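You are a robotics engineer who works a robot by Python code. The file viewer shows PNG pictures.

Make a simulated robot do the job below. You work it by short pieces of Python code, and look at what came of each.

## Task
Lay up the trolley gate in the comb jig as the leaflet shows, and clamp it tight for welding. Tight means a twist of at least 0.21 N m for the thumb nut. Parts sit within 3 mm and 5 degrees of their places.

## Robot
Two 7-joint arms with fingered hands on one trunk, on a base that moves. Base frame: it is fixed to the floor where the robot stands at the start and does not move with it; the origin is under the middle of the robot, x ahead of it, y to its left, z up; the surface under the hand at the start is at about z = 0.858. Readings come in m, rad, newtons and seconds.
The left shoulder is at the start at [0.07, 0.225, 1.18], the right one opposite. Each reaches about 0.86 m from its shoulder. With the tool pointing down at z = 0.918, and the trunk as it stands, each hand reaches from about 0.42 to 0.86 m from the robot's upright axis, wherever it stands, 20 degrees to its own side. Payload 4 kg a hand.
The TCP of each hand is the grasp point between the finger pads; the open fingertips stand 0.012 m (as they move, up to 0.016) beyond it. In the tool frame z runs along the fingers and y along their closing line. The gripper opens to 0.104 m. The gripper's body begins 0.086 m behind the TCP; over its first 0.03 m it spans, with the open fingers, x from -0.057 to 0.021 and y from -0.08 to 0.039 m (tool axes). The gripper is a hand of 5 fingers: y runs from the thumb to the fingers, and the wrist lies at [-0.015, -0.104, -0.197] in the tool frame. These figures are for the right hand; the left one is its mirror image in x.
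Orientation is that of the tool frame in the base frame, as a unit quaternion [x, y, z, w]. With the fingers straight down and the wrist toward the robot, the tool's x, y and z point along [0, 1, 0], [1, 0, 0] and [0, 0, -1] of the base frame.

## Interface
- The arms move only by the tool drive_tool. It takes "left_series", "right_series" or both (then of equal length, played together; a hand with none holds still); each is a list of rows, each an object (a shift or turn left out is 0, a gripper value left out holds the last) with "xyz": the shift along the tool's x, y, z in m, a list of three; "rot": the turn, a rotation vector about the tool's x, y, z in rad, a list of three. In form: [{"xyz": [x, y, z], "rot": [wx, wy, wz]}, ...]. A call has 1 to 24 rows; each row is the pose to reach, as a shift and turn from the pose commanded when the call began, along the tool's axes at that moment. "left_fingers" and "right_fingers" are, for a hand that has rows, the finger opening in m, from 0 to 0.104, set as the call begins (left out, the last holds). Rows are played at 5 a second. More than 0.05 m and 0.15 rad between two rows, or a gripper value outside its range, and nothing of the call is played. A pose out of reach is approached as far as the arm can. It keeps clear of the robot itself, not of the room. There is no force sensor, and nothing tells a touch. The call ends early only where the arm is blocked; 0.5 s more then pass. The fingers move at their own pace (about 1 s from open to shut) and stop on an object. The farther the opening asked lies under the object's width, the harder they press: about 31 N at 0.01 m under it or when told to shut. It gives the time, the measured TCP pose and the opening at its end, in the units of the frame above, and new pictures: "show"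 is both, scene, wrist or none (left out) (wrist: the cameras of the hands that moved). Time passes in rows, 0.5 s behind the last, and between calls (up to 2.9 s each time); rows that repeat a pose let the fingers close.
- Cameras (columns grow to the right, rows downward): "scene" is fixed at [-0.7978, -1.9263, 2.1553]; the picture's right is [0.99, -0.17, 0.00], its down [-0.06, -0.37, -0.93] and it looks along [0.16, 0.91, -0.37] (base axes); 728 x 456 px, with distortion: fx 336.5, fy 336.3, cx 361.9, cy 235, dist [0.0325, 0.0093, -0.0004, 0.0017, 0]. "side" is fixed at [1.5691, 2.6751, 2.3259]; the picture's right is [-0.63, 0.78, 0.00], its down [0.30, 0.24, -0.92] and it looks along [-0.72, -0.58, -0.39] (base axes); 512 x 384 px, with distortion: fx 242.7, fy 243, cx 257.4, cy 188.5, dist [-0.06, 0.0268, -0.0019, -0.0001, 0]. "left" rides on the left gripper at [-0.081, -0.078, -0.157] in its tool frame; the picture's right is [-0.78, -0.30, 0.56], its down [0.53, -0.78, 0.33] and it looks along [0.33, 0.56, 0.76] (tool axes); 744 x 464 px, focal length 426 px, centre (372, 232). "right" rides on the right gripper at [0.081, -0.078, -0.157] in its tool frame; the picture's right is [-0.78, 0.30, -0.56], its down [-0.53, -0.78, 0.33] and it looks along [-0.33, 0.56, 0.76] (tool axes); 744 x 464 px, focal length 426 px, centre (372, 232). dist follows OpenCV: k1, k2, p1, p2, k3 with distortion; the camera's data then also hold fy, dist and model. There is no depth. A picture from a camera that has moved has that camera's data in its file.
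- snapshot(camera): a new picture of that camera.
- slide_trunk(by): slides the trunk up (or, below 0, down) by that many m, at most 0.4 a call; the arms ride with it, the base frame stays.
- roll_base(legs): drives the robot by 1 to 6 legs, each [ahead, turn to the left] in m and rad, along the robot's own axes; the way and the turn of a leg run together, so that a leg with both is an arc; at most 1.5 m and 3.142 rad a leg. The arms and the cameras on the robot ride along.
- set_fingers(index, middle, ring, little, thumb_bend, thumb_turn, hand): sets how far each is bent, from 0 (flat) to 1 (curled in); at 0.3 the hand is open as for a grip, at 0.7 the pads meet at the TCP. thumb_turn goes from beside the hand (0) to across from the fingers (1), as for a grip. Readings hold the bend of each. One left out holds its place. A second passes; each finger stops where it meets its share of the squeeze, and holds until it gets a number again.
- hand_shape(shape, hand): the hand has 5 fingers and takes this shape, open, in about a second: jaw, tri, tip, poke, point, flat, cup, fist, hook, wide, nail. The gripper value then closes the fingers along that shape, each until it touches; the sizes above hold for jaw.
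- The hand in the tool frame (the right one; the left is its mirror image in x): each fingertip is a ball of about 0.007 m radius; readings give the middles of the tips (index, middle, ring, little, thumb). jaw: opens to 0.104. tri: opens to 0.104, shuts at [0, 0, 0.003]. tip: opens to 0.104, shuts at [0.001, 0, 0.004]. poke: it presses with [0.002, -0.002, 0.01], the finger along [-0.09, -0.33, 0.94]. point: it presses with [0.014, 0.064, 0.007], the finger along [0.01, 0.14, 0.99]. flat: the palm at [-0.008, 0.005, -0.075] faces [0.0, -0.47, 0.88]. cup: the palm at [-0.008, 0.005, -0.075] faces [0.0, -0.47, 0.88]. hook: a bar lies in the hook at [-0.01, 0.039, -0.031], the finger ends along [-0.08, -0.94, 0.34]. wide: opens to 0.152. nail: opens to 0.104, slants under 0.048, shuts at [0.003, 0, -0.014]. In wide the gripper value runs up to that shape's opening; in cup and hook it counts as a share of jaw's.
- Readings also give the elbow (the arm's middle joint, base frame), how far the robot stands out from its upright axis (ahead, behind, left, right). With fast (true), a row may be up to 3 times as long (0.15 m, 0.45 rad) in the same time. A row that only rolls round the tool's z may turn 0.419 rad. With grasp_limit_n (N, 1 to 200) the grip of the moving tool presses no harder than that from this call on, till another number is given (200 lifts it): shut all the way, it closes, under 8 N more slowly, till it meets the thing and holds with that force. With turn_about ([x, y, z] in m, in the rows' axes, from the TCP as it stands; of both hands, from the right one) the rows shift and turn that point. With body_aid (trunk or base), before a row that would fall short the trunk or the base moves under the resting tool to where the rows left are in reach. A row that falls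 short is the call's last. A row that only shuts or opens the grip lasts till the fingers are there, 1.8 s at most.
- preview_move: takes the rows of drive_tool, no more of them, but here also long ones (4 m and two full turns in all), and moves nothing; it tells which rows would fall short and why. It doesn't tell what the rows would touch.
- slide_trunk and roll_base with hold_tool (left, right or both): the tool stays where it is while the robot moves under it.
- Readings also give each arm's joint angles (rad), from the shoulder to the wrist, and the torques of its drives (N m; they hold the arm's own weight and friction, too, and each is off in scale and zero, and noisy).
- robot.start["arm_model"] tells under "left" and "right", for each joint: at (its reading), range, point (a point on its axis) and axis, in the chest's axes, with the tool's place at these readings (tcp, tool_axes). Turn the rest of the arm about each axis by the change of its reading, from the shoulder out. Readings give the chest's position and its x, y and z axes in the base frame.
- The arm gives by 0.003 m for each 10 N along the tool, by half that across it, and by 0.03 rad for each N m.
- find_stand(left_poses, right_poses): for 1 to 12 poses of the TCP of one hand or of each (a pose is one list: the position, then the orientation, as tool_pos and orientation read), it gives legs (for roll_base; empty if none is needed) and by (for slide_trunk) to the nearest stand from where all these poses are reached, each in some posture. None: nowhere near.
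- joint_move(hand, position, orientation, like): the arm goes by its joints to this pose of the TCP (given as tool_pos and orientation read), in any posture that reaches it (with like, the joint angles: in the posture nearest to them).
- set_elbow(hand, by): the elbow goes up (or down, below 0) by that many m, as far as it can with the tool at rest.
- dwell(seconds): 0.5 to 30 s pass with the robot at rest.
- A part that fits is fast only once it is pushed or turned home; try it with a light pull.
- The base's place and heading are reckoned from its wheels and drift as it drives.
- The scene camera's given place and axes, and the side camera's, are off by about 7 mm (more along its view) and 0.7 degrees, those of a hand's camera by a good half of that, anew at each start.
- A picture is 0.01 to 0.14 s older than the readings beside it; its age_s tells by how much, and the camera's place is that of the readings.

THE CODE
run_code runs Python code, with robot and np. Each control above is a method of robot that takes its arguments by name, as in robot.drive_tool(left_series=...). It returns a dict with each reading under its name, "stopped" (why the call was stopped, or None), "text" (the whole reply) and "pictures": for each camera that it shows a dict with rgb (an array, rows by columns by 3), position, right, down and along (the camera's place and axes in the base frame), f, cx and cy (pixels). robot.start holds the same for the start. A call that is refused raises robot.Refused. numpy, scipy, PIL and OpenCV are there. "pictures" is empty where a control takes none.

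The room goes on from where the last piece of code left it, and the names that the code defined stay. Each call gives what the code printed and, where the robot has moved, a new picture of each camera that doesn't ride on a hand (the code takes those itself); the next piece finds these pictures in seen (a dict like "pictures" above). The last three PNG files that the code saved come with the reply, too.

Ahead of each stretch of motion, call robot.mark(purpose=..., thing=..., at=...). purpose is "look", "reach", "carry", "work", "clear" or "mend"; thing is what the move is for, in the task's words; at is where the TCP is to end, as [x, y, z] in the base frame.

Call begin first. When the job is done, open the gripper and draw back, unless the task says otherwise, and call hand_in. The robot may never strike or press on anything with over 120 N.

Request:
begin()

```text
The code runs in /workdir/runs/start0.
t: 0.0
left_tool_pos: [0.447, 0.2433, 1.1282]
left_orientation: [0.707, 0.707, 0.0, 0.0]
left_finger_gap: 0.1035
left_shape: jaw
left_bend: [0.3, 0.3, 0.3, 0.3, 0.3, 0.97]
left_fingertips: [[-0.0062, 0.0577, 0.003], [0.0115, 0.0592, 0.004], [0.0279, 0.0598, -0.0006], [0.0424, 0.0569, -0.0194], [0.0, -0.0588, 0.0019]]
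left_joint angles: [1.196, 0.904, -0.524, 2.257, 1.194, -2.011, 0.953]
left_joint torques: [12.4, 2.48, 4.64, -0.63, -0.73, 0.41, 0.07]
left_elbow: [0.275, 0.4788, 1.1189]
right_tool_pos: [0.6032, -0.1782, 1.208]
right_orientation: [0.707, 0.707, 0.0, 0.0]
right_finger_gap: 0.1035
right_shape: jaw
right_bend: [0.3, 0.3, 0.3, 0.3, 0.3, 0.97]
right_fingertips: [[0.0062, 0.0579, 0.0034], [-0.0115, 0.0592, 0.0046], [-0.0286, 0.059, 0.0005], [-0.0436, 0.0569, -0.0193], [-0.0001, -0.0587, 0.0027]]
right_joint angles: [1.468, 0.415, -0.62, 1.553, 0.799, -2.011, 0.618]
right_joint torques: [19.23, 1.03, 4.44, 1.34, -0.25, 0.59, -0.31]
right_elbow: [0.376, -0.3461, 1.1678]
trunk travel left (down, up): [-0.675, 0.265]
robot x, y, heading: [-0.0029, -0.0027, 0.001]
stands out: [0.679, 0.27, 0.557, 0.426]
chest position: [0.0004, 0.0011, 1.1801]
chest axes: [[1.0, 0.0, -0.0002], [0.0, 1.0, -0.0001], [0.0002, 0.0001, 1.0]]
at 0 s; pictures: scene, side
```

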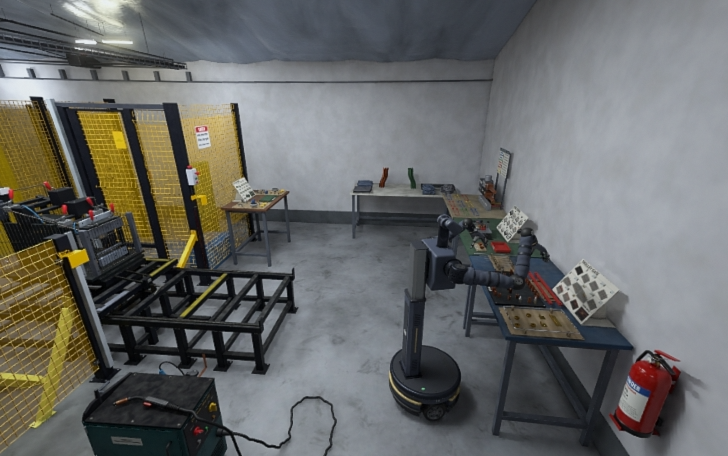

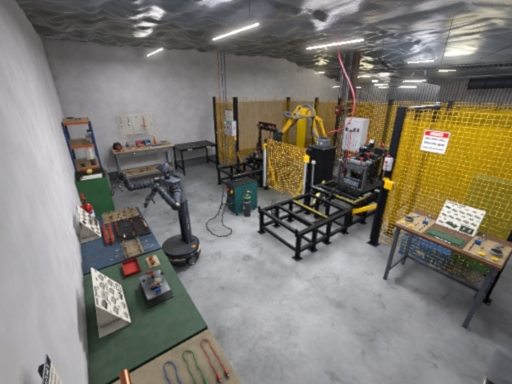

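```python
from PIL import Image
import cv2, json
def save(p,name,scale=1,crop=None):
    im=Image.fromarray(np.asarray(p['rgb']).astype(np.uint8))
    if crop: im=im.crop(crop)
    if scale!=1: im=im.resize((int(im.width*scale),int(im.height*scale)),Image.LANCZOS)
    im.save(name)
L=robot.snapshot(camera='left'); R=robot.snapshot(camera='right')
print(L['text']); print(R['text'])
print(L['pictures'].keys(), {k:v for k,v in L['pictures']['left'].items() if k!='rgb'})
print({k:v for k,v in R['pictures']['right'].items() if k!='rgb'})
save(L['pictures']['left'],'l0.png',2); save(R['pictures']['right'],'r0.png',2)
print(robot.start.keys())
print(robot.start['arm_model'])
S=robot.start['pictures']['scene']
save(S,'s0.png',5,(440,200,660,360))
```

```text
taken
taken
dict_keys(['left']) {'position': array([0.3671, 0.1614, 1.2857]), 'right': array([-0.2953, -0.7758, -0.5576]), 'down': array([-0.778,  0.534, -0.331]), 'along': array([ 0.5545,  0.3361, -0.7613]), 'f': 425.7, 'cx': 372.0, 'cy': 232.0, 'age_s': 0.027}
{'position': array([ 0.5254, -0.0984,  1.3656]), 'right': array([ 0.2962, -0.7768,  0.5558]), 'down': array([-0.7771, -0.5344, -0.3326]), 'along': array([ 0.5553, -0.3333, -0.762 ]), 'f': 425.7, 'cx': 372.0, 'cy': 232.0, 'age_s': 0.038}
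dict_keys(['stopped', 'text', 't', 'left_tool_pos', 'left_orientation', 'left_finger_gap', 'left_shape', 'left_bend', 'left_fingertips', 'left_joint angles', 'left_joint torques', 'left_elbow', 'right_tool_pos', 'right_orientation', 'right_finger_gap', 'right_shape', 'right_bend', 'right_fingertips', 'right_joint angles', 'right_joint torques', 'right_elbow', 'trunk travel left (down, up)', 'robot x, y, heading', 'stands out', 'chest position', 'chest axes', 'pictures', 'arm_model'])
{'left': {'at': [1.19573, 0.90426, -0.5243, 2.25723, 1.19346, -2.00975, 0.95243], 'range': [[-1.15192, 2.96706], [-0.40143, 2.56563], [-2.56563, 2.56563], [0.03491, 2.51327], [-2.86234, 2.86234], [-2.00713, 2.00713], [-3.00197, 3.00197]], 'point': [[0.0698, 0.1549, 0.0001], [0.0698, 0.2249, 0.0001], [0.1267, 0.3027, -0.0223], [0.2733, 0.4781, -0.0614], [0.3071, 0.4132, 0.0085], [0.3416, 0.2577, 0.1466], [0.3747, 0.2577, 0.1027]], 'axis': [[0.0, -1.0, -0.0001], [0.3661, -0.0001, 0.9306], [-0.5754, -0.7859, 0.2263], [0.4498, -0.5352, -0.715], [-0.1637, 0.7376, -0.6551], [-0.6505, -0.5799, -0.4904], [-0.6018, -0.0004, 0.7987]], 'slides': [False, False, False, False, False, False, False], 'tcp': [0.4461, 0.2428, -0.0506], 'tool_axes': [[-0.0004, 1.0, 0.0002], [1.0, 0.0004, -0.0001], [-0.0001, 0.0002, -1.0]]}, 'right': {'at': [1.46765, 0.41521, -0.62012, 1.55264, 0.79988, -2.0101, 0.61785], 'range': [[-1.15192, 2.96706], [-0.40143, 2.56563], [-2.56563, 2.56563], [0.03491, 2.51327], [-2.86234, 2.86234], [-2.00713, 2.00713], [-3.00197, 3.00197]], 'point': [[0.0698, -0.1551, 0.0001], [0.0698, -0.2251, 0.0001], [0.1599, -0.265, -0.0092], [0.3765, -0.3476, -0.0152], [0.4276, -0.3038, 0.0603], [0.4978, -0.1933, 0.2255], [0.5309, -0.1933, 0.1816]], 'axis': [[0.0, -1.0, -0.0001], [-0.1027, 0.0001, -0.9947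], [0.9102, -0.4034, -0.094], [-0.2669, -0.7447, 0.6117], [0.3331, 0.5243, 0.7837], [0.4626, -0.8151, 0.3486], [0.6019, 0.0001, -0.7986]], 'slides': [False, False, False, False, False, False, False], 'tcp': [0.6023, -0.1783, 0.0283], 'tool_axes': [[0.0, 1.0, 0.0], [1.0, 0.0, 0.0001], [0.0001, 0.0, -1.0]]}}
at 0 s; pictures: l0.png, r0.png, s0.png
```

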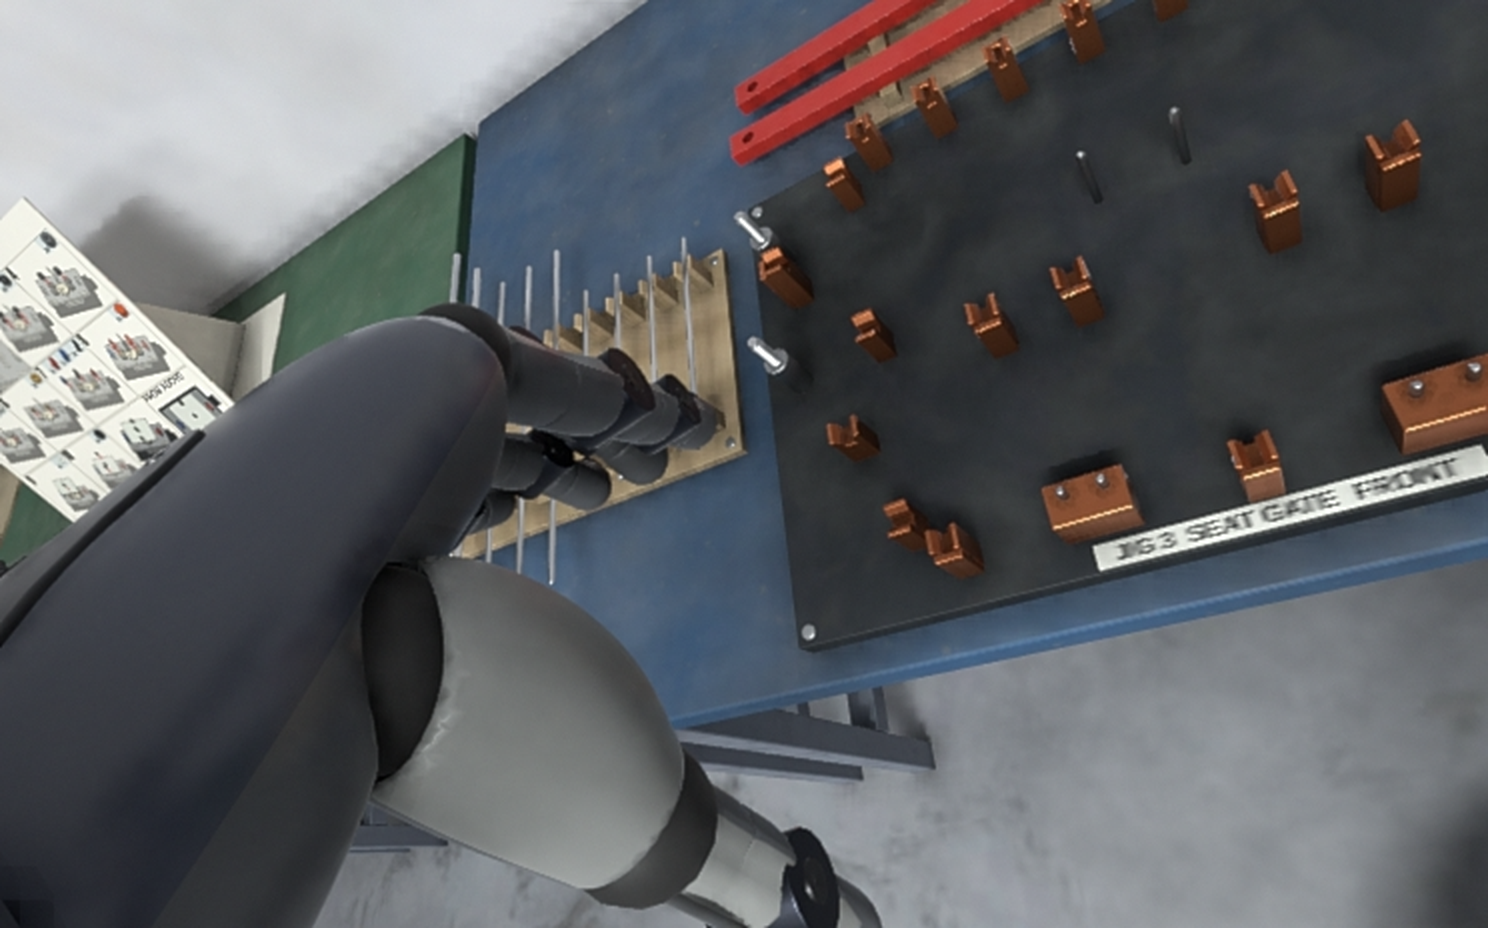

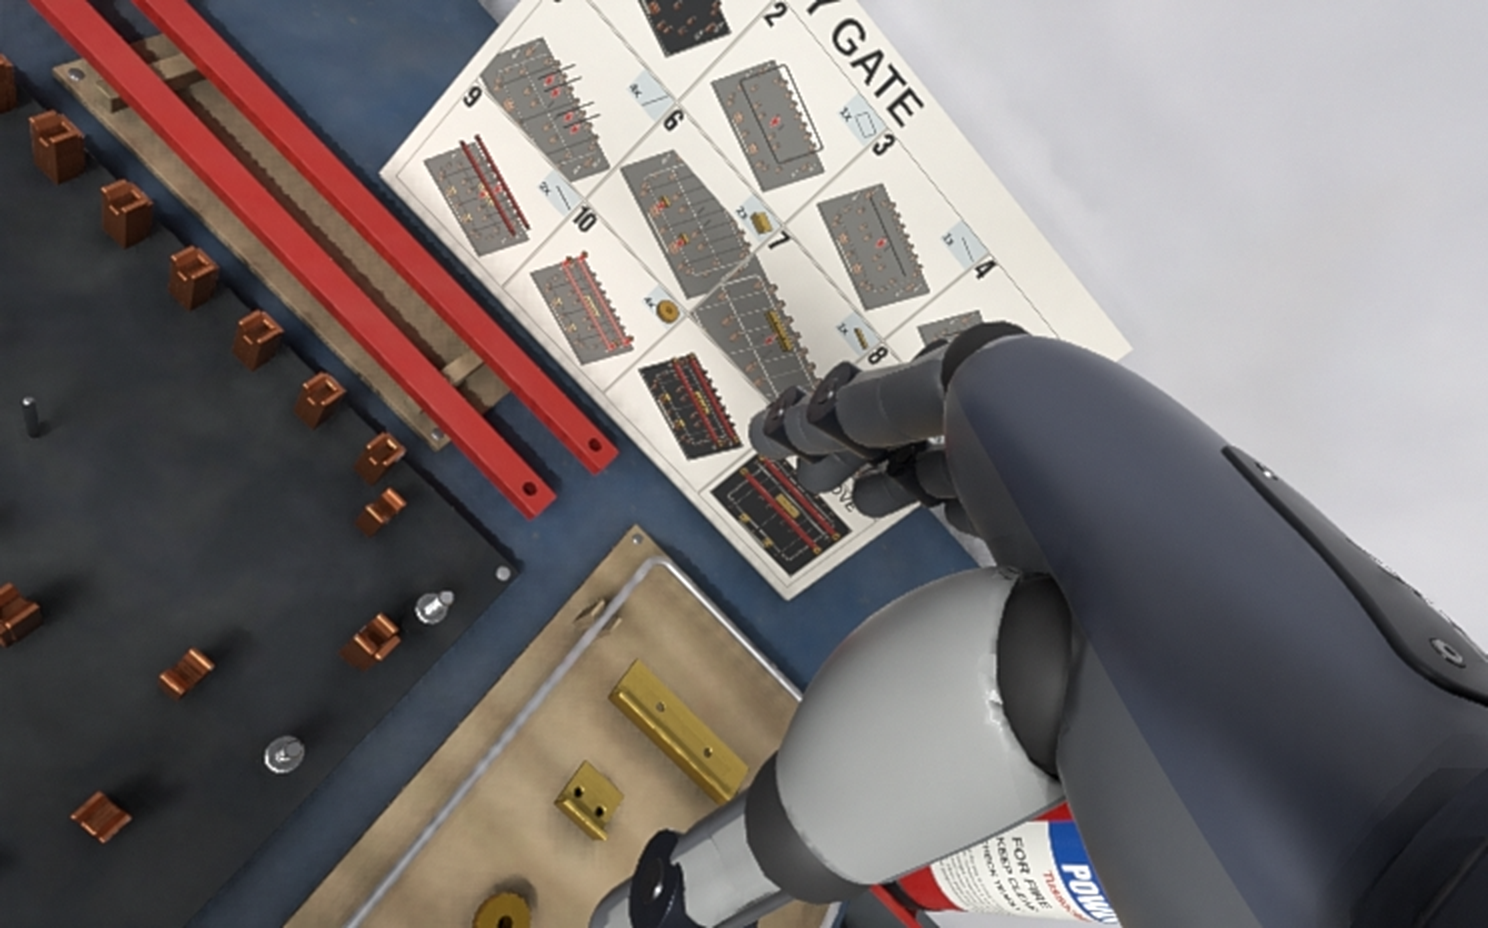

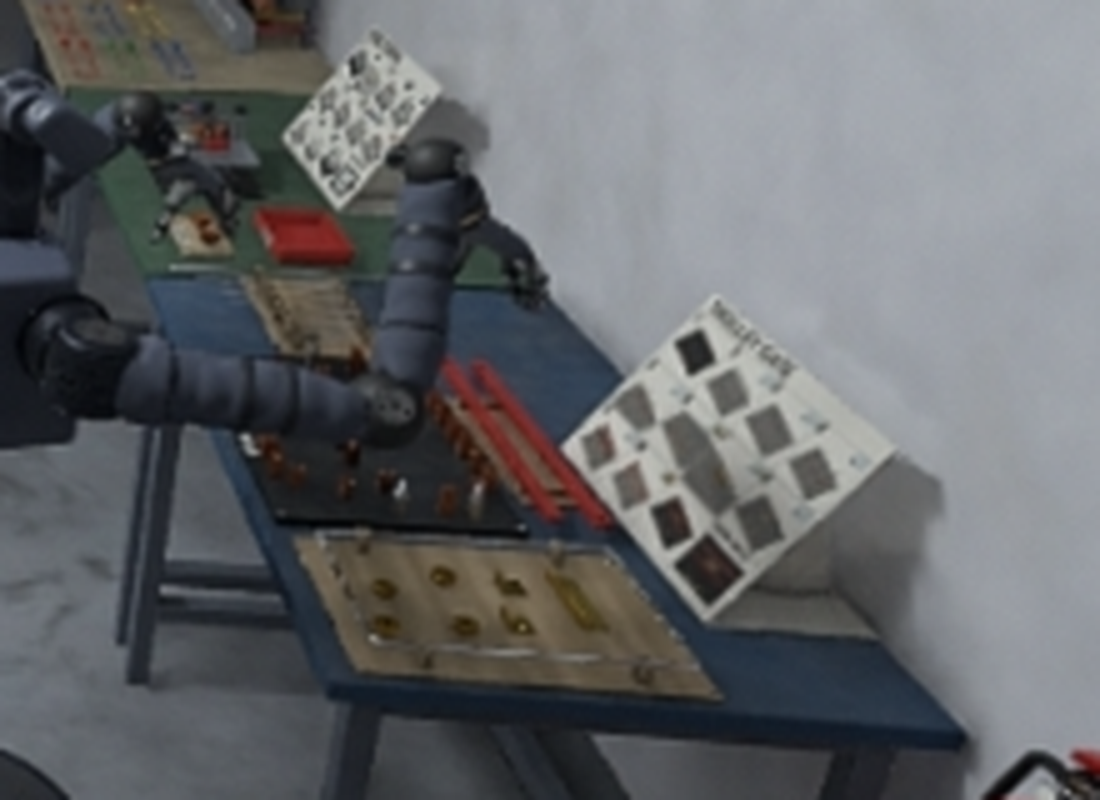

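```python
from scipy.spatial.transform import Rotation as Rot
PICS={}
PICS['l0']=L['pictures']['left']; PICS['r0']=R['pictures']['right']
def proj(p,P):
    P=np.asarray(P,float); d=P-p['position']
    z=d@p['along']
    return np.stack([p['cx']+p['f']*(d@p['right'])/z, p['cy']+p['f']*(d@p['down'])/z],-1)
def ray(p,u,v):
    d=p['along']+p['right']*(u-p['cx'])/p['f']+p['down']*(v-p['cy'])/p['f']
    return d/np.linalg.norm(d)
def hit(p,u,v,z):
    d=ray(p,u,v); t=(z-p['position'][2])/d[2]
    return p['position']+t*d
def topview(p,z,xr,yr,res=0.001):
    # image up = +x, image right = -y
    xs=np.arange(xr[1],xr[0],-res); ys=np.arange(yr[1],yr[0],-res)
    X,Y=np.meshgrid(xs,ys,indexing='ij')
    P=np.stack([X,Y,np.full_like(X,z)],-1)
    uv=proj(p,P).astype(np.float32)
    im=cv2.remap(np.asarray(p['rgb']).astype(np.uint8),uv[...,0],uv[...,1],cv2.INTER_CUBIC)
    im[((P-p['position'])@p['along'])<0.01]=0
    return im
def grid(im,xr,yr,res,step=0.05):
    im=im.copy()
    for x in np.arange(np.ceil(xr[0]/step)*step,xr[1],step):
        r=int(round((xr[1]-x)/res)); cv2.line(im,(0,r),(12,r),(255,255,0),1); cv2.putText(im,'%.2f'%x,(14,r+4),0,0.4,(255,255,0),1)
    for y in np.arange(np.ceil(yr[0]/step)*step,yr[1],step):
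        c=int(round((yr[1]-y)/res)); cv2.line(im,(c,0),(c,12),(255,255,0),1); cv2.putText(im,'%.2f'%y,(c-16,24),0,0.4,(255,255,0),1)
    return im
xr=(0.3,1.1); yr=(-0.8,0.7)
a=topview(PICS['l0'],0.858,xr,yr); b=topview(PICS['r0'],0.858,xr,yr)
Image.fromarray(grid(a,xr,yr,0.001)).save('a.png'); Image.fromarray(grid(b,xr,yr,0.001)).save('b.png')
save(PICS['r0'],'c.png',4,(180,0,580,310))
```

```text
at 0 s; pictures: a.png, b.png, c.png
```

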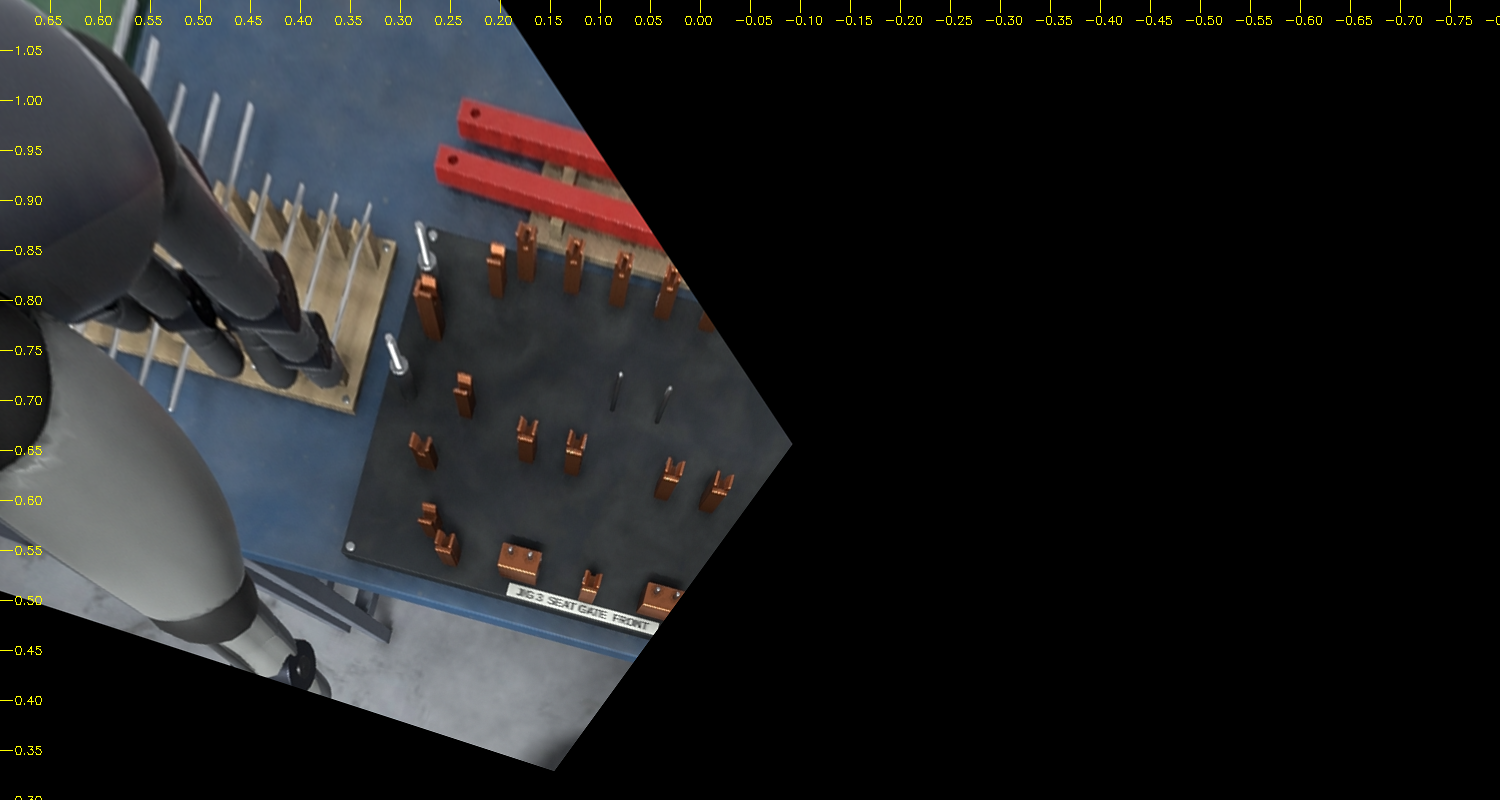

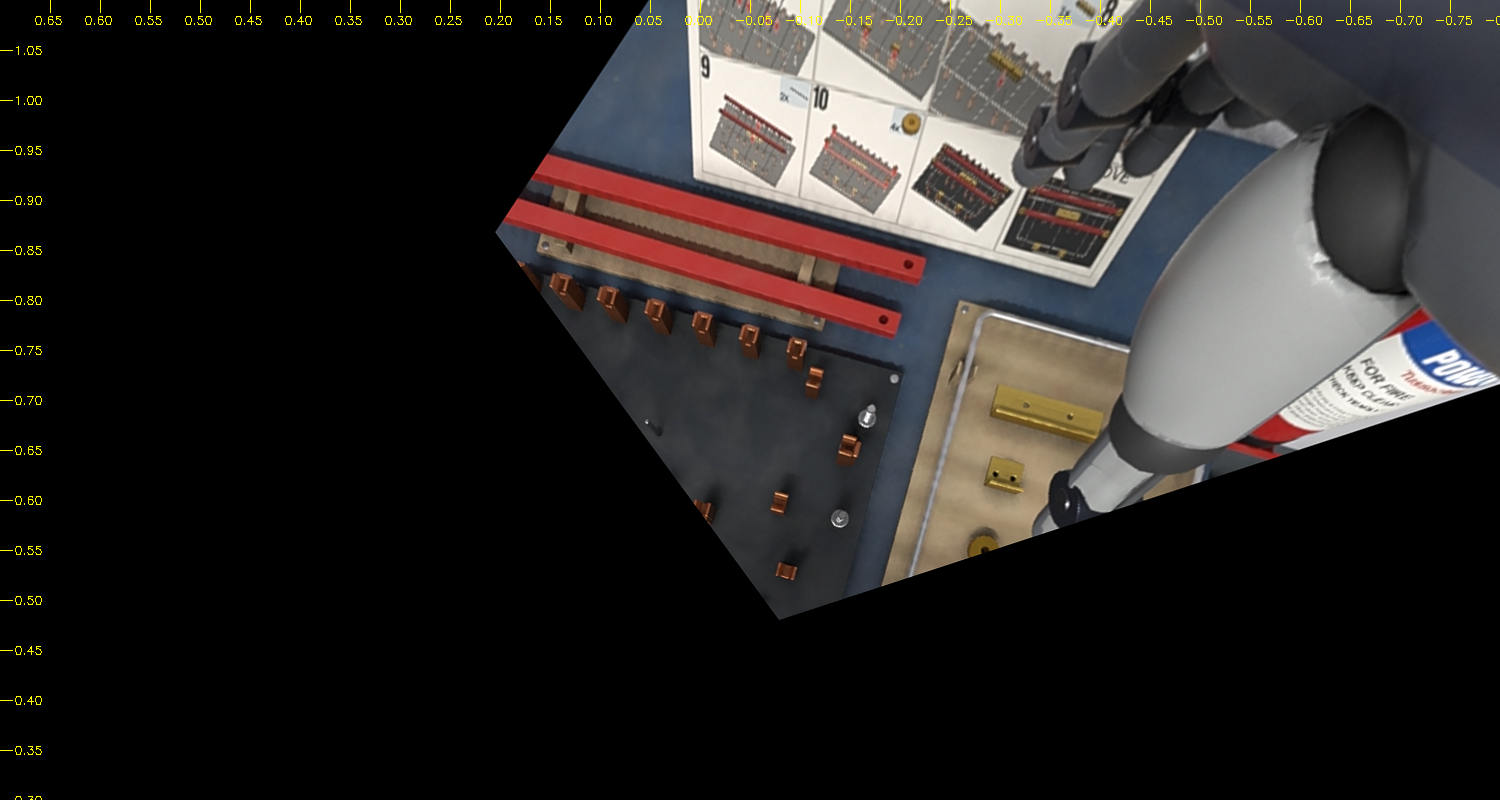

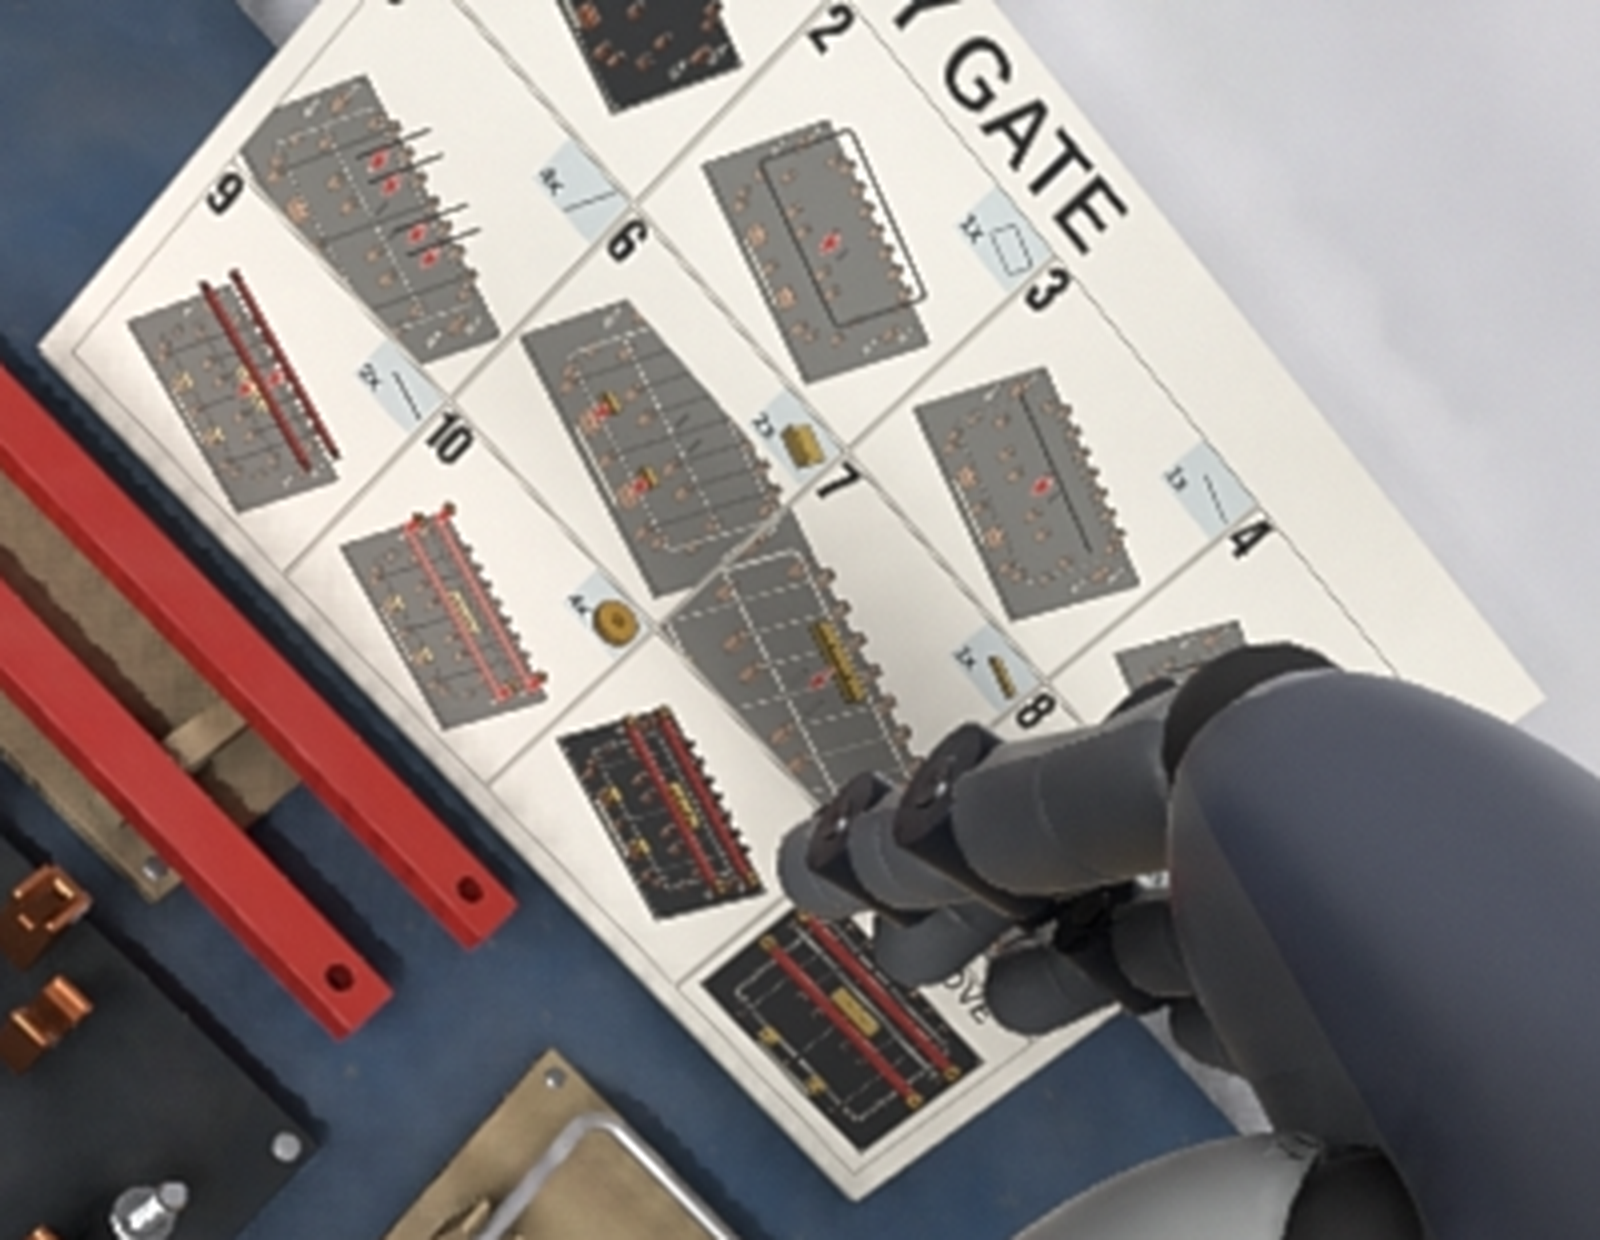

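```python
print({k:v for k,v in S.items() if k!='rgb'})
def ray(p,u,v):
    x=(u-p['cx'])/p['f']; y=(v-p['cy'])/p.get('fy',p['f'])
    if p.get('dist') is not None:
        K=np.array([[p['f'],0,p['cx']],[0,p.get('fy',p['f']),p['cy']],[0,0,1]])
        x,y=cv2.undistortPoints(np.array([[[u,v]]],float),K,np.array(p['dist'],float))[0,0]
    d=p['along']+p['right']*x+p['down']*y
    return d/np.linalg.norm(d)
def tri(obs):
    A=np.zeros((3,3)); b=np.zeros(3); rs=[]
    for p,u,v in obs:
        d=ray(p,u,v); M=np.eye(3)-np.outer(d,d); A+=M; b+=M@p['position']; rs.append((M,p['position']))
    X=np.linalg.solve(A,b)
    return X,[float(np.linalg.norm(M@(X-c))) for M,c in rs]
np.set_printoptions(precision=4,suppress=True,linewidth=160)
r0=PICS['r0']; l0=PICS['l0']
print(tri([(S,552,290),(r0,190,86.5)]))
print(tri([(S,581.4,324.6),(r0,394.5,300)]))
print(tri([(S,619.4,290.6),(r0,566,174.5)]))
print('pin',tri([(l0,1176/2,110/2),(r0,28/2,400/2)]),tri([(l0,1186/2,162/2),(r0,33/2,436/2)]))
print('comb',tri([(l0,1078/2,8/2),(r0,192/2,262/2)]),tri([(l0,1000/2,50/2),(r0,125/2,193/2)]),tri([(l0,931/2,88/2),(r0,55/2,128/2)]))
print('V',tri([(l0,1407/2,122/2),(r0,10/2,586/2)]))
side=robot.start['pictures']['side']
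save(side,'a.png',8,(60,190,200,320))
```

```text
{'position': array([-0.7978, -1.9263,  2.1553]), 'right': array([ 0.9857, -0.1687,  0.    ]), 'down': array([-0.063 , -0.3683, -0.9276]), 'along': array([ 0.1565,  0.9143, -0.3737]), 'f': 336.5, 'cx': 361.9, 'cy': 235.0, 'fy': 336.3, 'dist': array([ 0.0325,  0.0093, -0.0004,  0.0017,  0.    ]), 'model': 'radial', 'age_s': 0.044}
(array([0.9633, 0.0115, 0.8196]), [0.008395952475749865, 0.008395952475750004])
(array([ 0.8344, -0.4122,  0.8386]), [0.008546672110526326, 0.008546672110526204])
(array([ 0.984 , -0.4533,  1.0976]), [0.00046422813358155393, 0.0004642281335817712])
pin (array([0.6682, 0.0422, 0.9054]), [0.004219460002870648, 0.004219460002870591]) (array([0.6677, 0.0429, 0.8639]), [0.005572247391326932, 0.005572247391326971])
comb (array([0.7738, 0.0373, 0.8994]), [0.00413198361310849, 0.00413198361310844]) (array([0.7868, 0.0809, 0.8997]), [0.0036653474560335462, 0.003665347456033681]) (array([0.7968, 0.1228, 0.9009]), [0.004066477256299577, 0.004066477256299656])
V (array([ 0.5911, -0.0075,  0.9131]), [0.0006209848672986104, 0.0006209848672988513])
at 0 s; pictures: a.png
```

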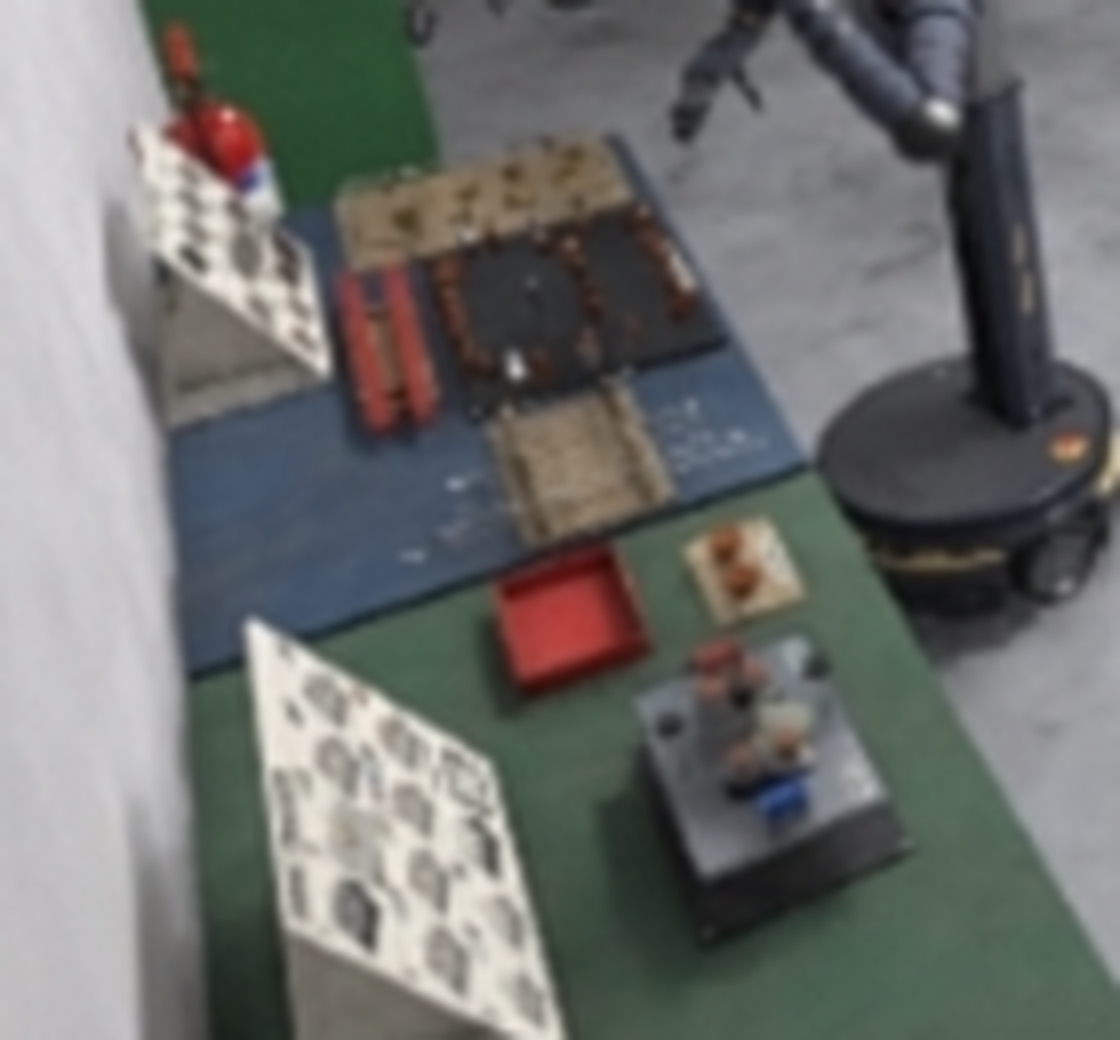

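```python
from scipy.optimize import least_squares, minimize
AM=robot.start['arm_model']
def rotv(a,t):
    K=np.array([[0,-a[2],a[1]],[a[2],0,-a[0]],[-a[1],a[0],0]])
    return np.eye(3)+np.sin(t)*K+(1-np.cos(t))*K@K
ARM={}
for h in ('left','right'):
    m=AM[h]
    ax=np.array(m['axis']); ax/=np.linalg.norm(ax,axis=1)[:,None]
    T=np.array(m['tool_axes']).T
    ARM[h]=dict(at=np.array(m['at']),rng=np.array(m['range']),pt=np.array(m['point']),ax=ax,tcp=np.array(m['tcp']),R=Rot.from_matrix(T).as_matrix())
def fk(h,q,full=False):
    a=ARM[h]; Rm=np.eye(3); t=np.zeros(3); pts=[]; axs=[]
    for i in range(7):
        pts.append(Rm@a['pt'][i]+t); axs.append(Rm@a['ax'][i])
        Ri=rotv(a['ax'][i],q[i]-a['at'][i]); ti=a['pt'][i]-Ri@a['pt'][i]
        t=Rm@ti+t; Rm=Rm@Ri
    p=Rm@a['tcp']+t; Rr=Rm@a['R']
    if full: return p,Rr,np.array(pts),np.array(axs)
    return p,Rr
def ik(h,p,Rm,q0,chest=(np.array([0,0,1.18]),np.eye(3)),iters=60,center=0.0):
    cp,cR=chest
    p=cR.T@(np.asarray(p)-cp); Rm=cR.T@Rm
    a=ARM[h]; q=np.array(q0,float); lo,hi=a['rng'].T
    q=np.clip(q,lo,hi)
    for it in range(iters):
        pp,RR,pts,axs=fk(h,q,True)
        e=np.r_[p-pp,0.3*Rot.from_matrix(Rm@RR.T).as_rotvec()]
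        if np.linalg.norm(e)<2e-4 and (center==0 or it>8): break
        J=np.vstack([np.cross(axs,pp-pts).T,0.3*axs.T])
        free=np.ones(7,bool)
        for k in range(3):
            Jf=J*free
            Ji=Jf.T@np.linalg.inv(Jf@Jf.T+1e-4*np.eye(6))
            dq=Ji@e
            if center and it<iters-10:
                g=-(2*(q-(lo+hi)/2)/(hi-lo))**5*center*free
                dq=dq+g-Ji@(Jf@g)
            bad=((q<=lo+1e-6)&(dq<0))|((q>=hi-1e-6)&(dq>0))
            if not (bad&free).any(): break
            free&=~bad
        n=np.abs(dq).max()
        if n>0.3: dq*=0.3/n
        q=np.clip(q+dq,lo,hi)
    pp,RR=fk(h,q)
    return q,np.linalg.norm(p-pp),np.linalg.norm(Rot.from_matrix(Rm@RR.T).as_rotvec())
ST=robot.start
def meas(h,st=None):
    st=st or ST
    return np.array(st[h+'_tool_pos'],float),Rot.from_quat(st[h+'_orientation']).as_matrix()
def chest(st=None):
    st=st or ST
    return np.array(st['chest position']),np.array(st['chest axes']).T
CAMT={}
for h,p in (('left',l0),('right',r0)):
    tp,tR=meas(h)
    CAMT[h]=(tR.T@(p['position']-tp),tR.T@np.stack([p['right'],p['down'],p['along']],1))
    print(CAMT[h])
def vcam(h,tp,tR):
    c,Rc=CAMT[h]; M=tR@Rc
    return dict(position=tp+tR@c,right=M[:,0],down=M[:,1],along=M[:,2],f=425.7,cx=372.,cy=232.)
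handpoly={'right':np.array([(750,430),(790,385),(850,360),(900,360),(990,320),(1100,350),(1300,450),(1488,630),(1488,928),(590,928),(640,840),(745,790),(800,690),(900,600),(960,570),(940,510),(860,515),(800,485),(760,460)])/2.,
 'left':np.array([(725,420),(680,375),(620,345),(520,325),(450,302),(300,360),(0,610),(0,928),(885,928),(830,835),(720,785),(670,700),(560,590),(450,560),(520,510),(600,510),(670,480),(715,450)])/2.}
FREE={}
for h in handpoly:
    m=np.ones((464,744),np.uint8); cv2.fillPoly(m,[handpoly[h].astype(np.int32)],0); m[0]=m[-1]=0; m[:,0]=m[:,-1]=0
    FREE[h]=cv2.distanceTransform(m,cv2.DIST_L2,5)-cv2.distanceTransform(1-m,cv2.DIST_L2,5)
def freeness(h,uv):
    u=np.clip(uv[...,0],0,743); v=np.clip(uv[...,1],0,463)
    return FREE[h][v.astype(int),u.astype(int)]-np.abs(u-uv[...,0])-np.abs(v-uv[...,1])
BL=hit(r0,190,86.5,0.85); BR=hit(r0,394.5,300,0.85); TR=np.array([0.984,-0.4533,1.0976])
e1=(BR-BL); W=np.linalg.norm(e1); e1/=W
e2=TR-BR; e2-=e1*(e2@e1); H=np.linalg.norm(e2); e2/=H; nL=np.cross(e1,e2)
print(BL,BR,W,H,nL,np.degrees(np.arctan2(-e1[1],-e1[0]))-90)
pts=np.array([BL+e1*W*a+e2*H*b for a in np.linspace(0.06,0.97,7) for b in np.linspace(0.04,0.85,5)])
tp0,tR0=meas('right'); q0=np.array(ST['right_joint angles'])
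rng=np.random.default_rng(0)
def score(x):
    tp=tp0+x[:3]; tR=Rot.from_rotvec(x[3:]).as_matrix()@tR0
    c=vcam('right',tp,tR); uv=proj(c,pts)
    if ((pts-c['position'])@c['along']).min()<0.05: return 1e3
    f=freeness('right',uv)
    a=np.abs(np.cross(proj(c,pts+e1*0.001)-uv,proj(c,pts+e2*0.001)-uv))**0.5
    tips=np.array([tp+tR@t for t in ([0,0.065,0.01],[-0.045,0.065,0],[0,-0.065,0.01])])
    clr=((tips-BL)@nL).min()
    return -(0.5*a.mean()+0.5*a.min())+0.01*np.clip(3-f,0,None).sum()+20*max(0,0.07-clr)+0.15*np.linalg.norm(x[3:])+20*max(0,1.0-tips[:,2].min())
from scipy.optimize import differential_evolution
import warnings; warnings.filterwarnings('ignore')
res=differential_evolution(score,[(-.1,.3),(-.3,.2),(-.25,.1),(-1,1),(-1,1),(-1,1)],seed=0,maxiter=120,popsize=12,polish=False)
x=res.x; print(x,res.fun)
lookp=tp0+x[:3]; lookR=Rot.from_rotvec(x[3:]).as_matrix()@tR0
print(lookp,lookR,ik('right',lookp,lookR,q0))
c=vcam('right',lookp,lookR); print(c['position'],proj(c,np.array([BL,BR,BR+e2*H,BL+e2*H])))
```

```text
(array([-0.0819, -0.0799, -0.1575]), array([[-0.7758,  0.534 ,  0.3361],
       [-0.2953, -0.778 ,  0.5545],
       [ 0.5576,  0.331 ,  0.7613]]))
(array([ 0.0798, -0.0778, -0.1576]), array([[-0.7768, -0.5344, -0.3333],
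       [ 0.2962, -0.7771,  0.5553],
       [-0.5558,  0.3326,  0.762 ]]))
[0.9295 0.0072 0.85  ] [ 0.8186 -0.4001  0.85  ] 0.4220839278094006 0.3023811253296932 [-0.7901  0.215   0.574 ] -15.226049311531611
[ 0.1764 -0.1236 -0.0464  0.0165 -0.2871  0.1573] -0.9628606158104811
[ 0.7796 -0.3018  1.1616] [[-0.1568  0.9469  0.2807]
 [ 0.9876  0.1521  0.0386]
 [-0.0061  0.2832 -0.959 ]] (array([ 1.4252,  0.4755, -0.5695,  0.956 ,  0.8032, -1.2531, -0.0045]), np.float64(0.00015677883512096733), np.float64(0.0002705167806759185))
[ 0.6492 -0.2409  1.2902] [[-22.3092 153.1653]
 [256.8486 477.2707]
 [488.7645 277.1252]
 [210.1836 -46.1904]]
at 0 s; pictures: none, as the robot has not moved
```

```python
outs=[]
for lo_,hi_ in ((0.5,0.97),(0.26,0.97),(0.04,0.5)):
    pts=np.array([BL+e1*W*a+e2*H*b for a in np.linspace(lo_,hi_,6) for b in np.linspace(0.04,0.85 if lo_>0.1 else 0.62,5)])
    res=differential_evolution(score,[(-.1,.35),(-.3,.3),(-.25,.1),(-1,1),(-1,1),(-1.2,1.2)],seed=0,maxiter=150,popsize=12,polish=False)
    x=res.x; print(x,res.fun)
    lp=tp0+x[:3]; lR=Rot.from_rotvec(x[3:]).as_matrix()@tR0
    print(lp,lR[:,2],ik('right',lp,lR,q0))
    c=vcam('right',lp,lR); print(c['position'],proj(c,np.array([BL,BR,BR+e2*H,BL+e2*H])).round())
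    outs.append((lp,lR))
def rect(p,res=0.0003,W=W,H=H):
    A,B=np.meshgrid(np.arange(-0.01,W+0.01,res),np.arange(H+0.01,-0.01,-res))
    uv=proj(p,BL+A[...,None]*e1+B[...,None]*e2).astype(np.float32)
    return cv2.remap(np.asarray(p['rgb']).astype(np.uint8),uv[...,0],uv[...,1],cv2.INTER_LANCZOS4)
Image.fromarray(rect(r0)).save('a.png')
```

```text
[ 0.21   -0.1957 -0.1752  0.2574 -0.414  -0.3301] -1.3473573815344089
[ 0.8132 -0.3739  1.0328] [ 0.4318  0.1764 -0.8846] (array([ 1.1204,  0.5277, -0.4797,  0.9596,  0.5661, -0.8915,  0.5202]), np.float64(0.00017053142011516203), np.float64(0.00026485250127250044))
[ 0.6987 -0.3005  1.1697] [[-410.  293.]
 [ 311.  463.]
 [ 448.   67.]
 [-251. -229.]]
[ 0.2871 -0.133  -0.0642 -0.4643 -0.1135  0.6032] -1.226388052997896
[ 0.8903 -0.3112  1.1438] [ 0.2359 -0.3872 -0.8913] (array([ 1.7463,  0.1046, -0.8765,  0.0349,  0.898 , -1.0109, -0.8793]), np.float64(0.07448566833552671), np.float64(0.07318772620960654))
[ 0.7478 -0.2367  1.2506] [[ -17. -140.]
 [   3.  436.]
 [ 414.  414.]
 [ 394. -143.]]
[ 0.2991  0.0421 -0.1606 -0.6607 -0.4304  0.5225] -1.4379204929674727
[ 0.9023 -0.1361  1.0474] [ 0.5292 -0.4621 -0.7116] (array([ 1.541 , -0.1372, -1.7432,  0.0466,  1.3121, -0.4751, -0.3626]), np.float64(0.028204134729450363), np.float64(0.011280149413392724))
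[ 0.7324 -0.0549  1.0898] [[-24.  33.]
 [  7. 856.]
 [486. 621.]
 [464.  89.]]
at 0 s; pictures: a.png
```

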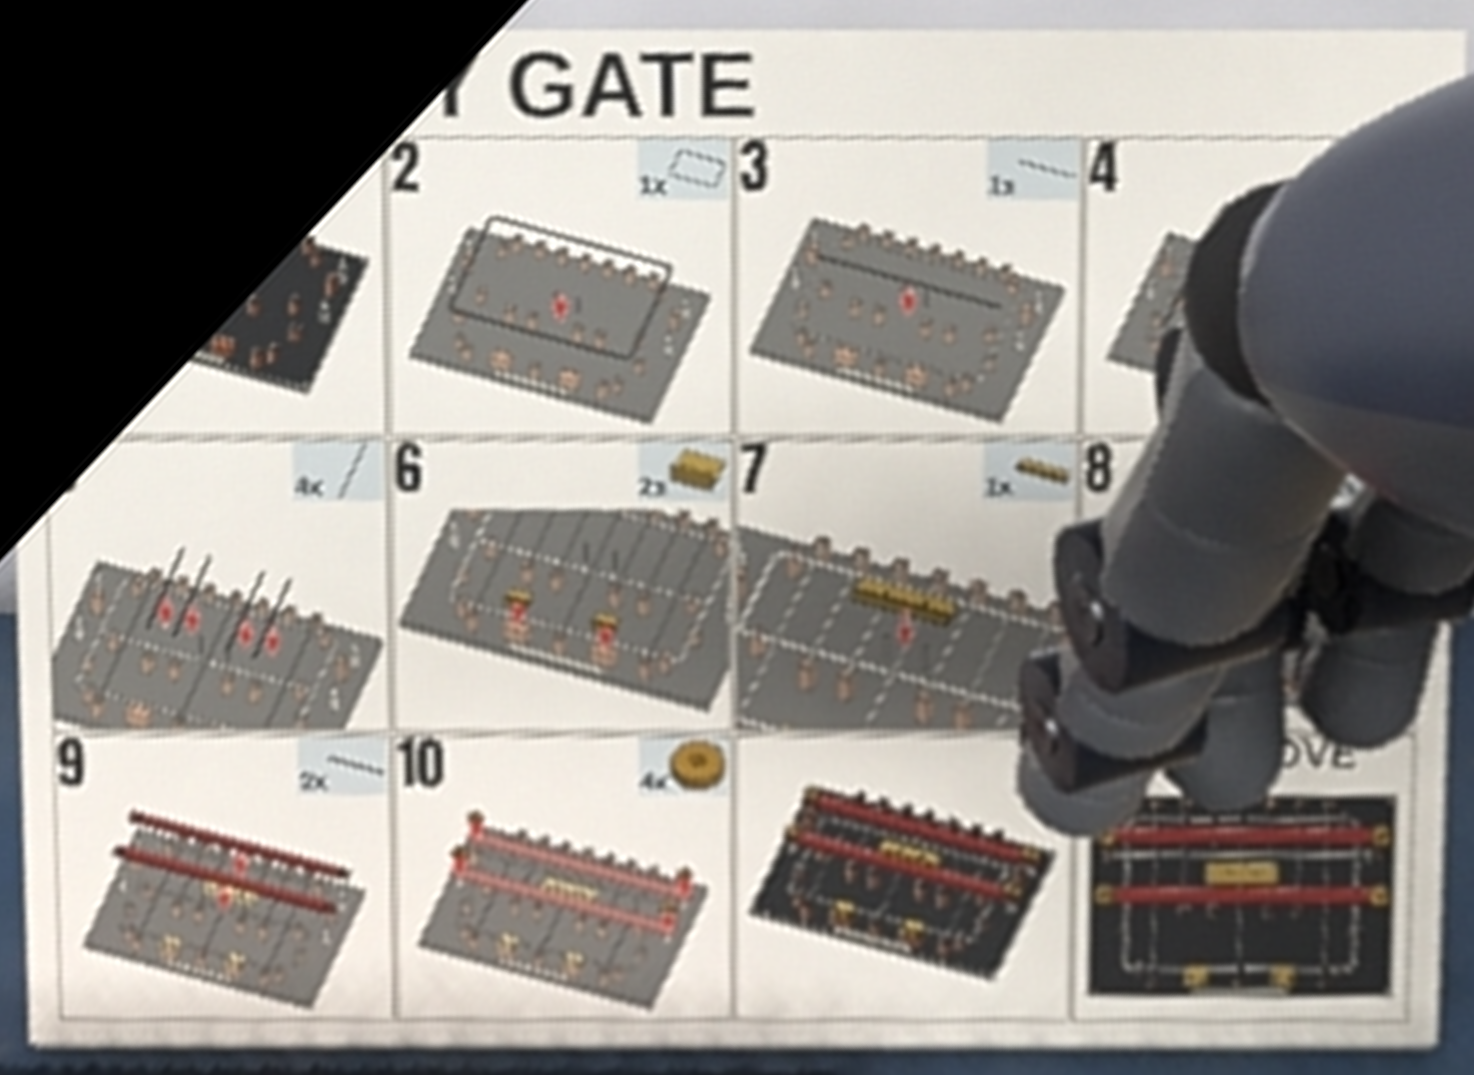

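```python
from scipy.spatial.transform import Slerp
CMD={h:meas(h) for h in ('left','right')}
LOG=[]
def upd(r):
    global ST
    ST=r; LOG.append({k:v for k,v in r.items() if k not in('pictures',)})
    return r
def rows_of(h,poses):
    p0,R0=CMD[h]
    return [dict(xyz=[float(v) for v in R0.T@(p-p0)],rot=[float(v) for v in Rot.from_matrix(R0.T@Rm).as_rotvec()]) for p,Rm in poses]
def dense(start,wps,blend=0.04,n=60):
    # polyline through waypoints with rounded corners; returns dense list of poses
    P=[start[0]]+[np.asarray(w[0],float) for w in wps]; Q=[start[1]]+[w[1] for w in wps]
    segs=[]
    for i in range(len(P)-1):
        sl=Slerp([0,1],Rot.from_matrix([Q[i],Q[i+1]]))
        segs.append((P[i],P[i+1],sl))
    def at(i,t): 
        a,b,sl=segs[i]; return a+(b-a)*t, sl(np.clip(t,0,1)).as_matrix()
    ln=[max(np.linalg.norm(b-a),np.linalg.norm(Rot.from_matrix(Q[i].T@Q[i+1]).as_rotvec())/3,1e-6) for i,(a,b,_) in enumerate(segs)]
    bl=blend if hasattr(blend,'__len__') else [blend]*(len(segs)-1)
    out=[]; t0=0
    for i in range(len(segs)):
        t1=1-min(0.5,bl[i]/ln[i]) if i<len(segs)-1 else 1
        for t in np.linspace(t0,t1,n): out.append(at(i,t))
        if i<len(segs)-1:
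            t0=min(0.5,bl[i]/ln[i+1])
            for s in np.linspace(0,1,n)[1:-1]:
                A=at(i,t1+(1-t1)*s); B=at(i+1,t0*s)
                out.append((A[0]*(1-s)+B[0]*s,Slerp([0,1],Rot.from_matrix([A[1],B[1]]))(s).as_matrix()))
    return out
def sample(ds,v=0.042,w=0.13,ease=(True,True),nmin=1):
    # ds: list (one per hand) of equally long dense pose lists -> lists of rows poses
    N=len(ds[0]); c=np.zeros(N-1)
    for d in ds:
        P=np.array([x[0] for x in d]); Q=Rot.from_matrix([x[1] for x in d])
        c=np.maximum(c,np.maximum(np.linalg.norm(np.diff(P,axis=0),axis=1)/v,(Q[:-1].inv()*Q[1:]).magnitude()/w))
    s=np.r_[0,np.cumsum(c+1e-9)]; T=s[-1]
    n=max(nmin,1)
    while True:
        wts=np.ones(n)
        if n>=3:
            if ease[0]: wts[0]=0.55
            if ease[1]: wts[-1]=0.4; wts[-2]=min(wts[-2],0.8)
        if T/wts.sum()<=1.0: break
        n+=1
    ss=np.cumsum(wts)/wts.sum()*T
    outs=[]
    for d in ds:
        o=[]
        for x in ss:
            j=min(max(np.searchsorted(s,x)-1,0),N-2); t=np.clip((x-s[j])/(s[j+1]-s[j]),0,1)
            o.append((d[j][0]*(1-t)+d[j+1][0]*t,Slerp([0,1],Rot.from_matrix([d[j][1],d[j+1][1]]))(t).as_matrix()))
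        outs.append(o)
    return outs
def plan(h,wps,blend=0.04,start=None,**k):
    return sample([dense(start or CMD[h],wps,blend)],**k)[0]
def report(r,hs):
    for h in hs:
        p,Rm=meas(h,r)
        print(h,'t',r['t'],'pos',p,'err mm',((p-CMD[h][0])*1000).round(1),'rot err',Rot.from_matrix(Rm@CMD[h][1].T).as_rotvec().round(3),'gap',r[h+'_finger_gap'],'q',r[h+'_joint angles'],'stopped',r['stopped'])
def drive(left=None,right=None,lf=None,rf=None,quiet=False,**kw):
    ser={h:list(s) for h,s in (('left',left),('right',right)) if s is not None}
    n=max(len(s) for s in ser.values())
    for s in ser.values(): s+= [s[-1]]*(n-len(s))
    k=int(np.ceil(n/24)); cuts=np.linspace(0,n,k+1).round().astype(int)
    for a,b in zip(cuts[:-1],cuts[1:]):
        args=dict(kw)
        for h,s in ser.items(): args[h+'_series']=rows_of(h,s[a:b])
        if a==0:
            if lf is not None: args['left_fingers']=float(lf)
            if rf is not None: args['right_fingers']=float(rf)
        r=upd(robot.drive_tool(**args))
        for h,s in ser.items(): CMD[h]=s[b-1]
        if r['stopped']:
            print('STOPPED',r['text']); 
            report(r,ser)
            raise RuntimeError('stopped: '+str(r['stopped']))
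    if not quiet: report(r,ser)
    return r
def preview(left=None,right=None):
    args={}
    for h,s in (('left',left),('right',right)):
        if s is not None: args[h+'_series']=rows_of(h,s)
    return robot.preview_move(**args)['text']
def snap(h,name):
    p=robot.snapshot(camera=h)['pictures'][h]
    p['st']={k:v for k,v in ST.items() if k!='pictures'}; p['hand']=h
    PICS[name]=p
    return p
for n_,h in (('l0','left'),('r0','right')): PICS[n_]['st']={k:v for k,v in ST.items() if k!='pictures'}; PICS[n_]['hand']=h
lp,lR=outs[0]
mid=(np.array([0.755,-0.265,1.10]),Slerp([0,1],Rot.from_matrix([tR0,lR]))(0.6).as_matrix())
c=vcam('right',*mid); print(proj(c,np.array([BL+e1*W*a+e2*H*b for a,b in ((0.26,0.3),(0.26,0.58),(0.5,0.3),(0.75,0.3),(0.75,0.58),(0.04,0.45))])).round())
p1=plan('right',[mid]); print(len(p1),preview(right=p1+plan('right',[(lp,lR)],start=mid)))
```

```text
[[129. 171.]
 [172.  87.]
 [231. 227.]
 [329. 280.]
 [373. 206.]
 [ 50.  69.]]
7 every row is in reach
right fingertips at the last pose, as now bent (base frame): [[0.865, -0.389, 1.052], [0.862, -0.405, 1.047], [0.856, -0.421, 1.045], [0.842, -0.437, 1.056], [0.762, -0.352, 1.011]]
at 0 s; pictures: scene, side
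```

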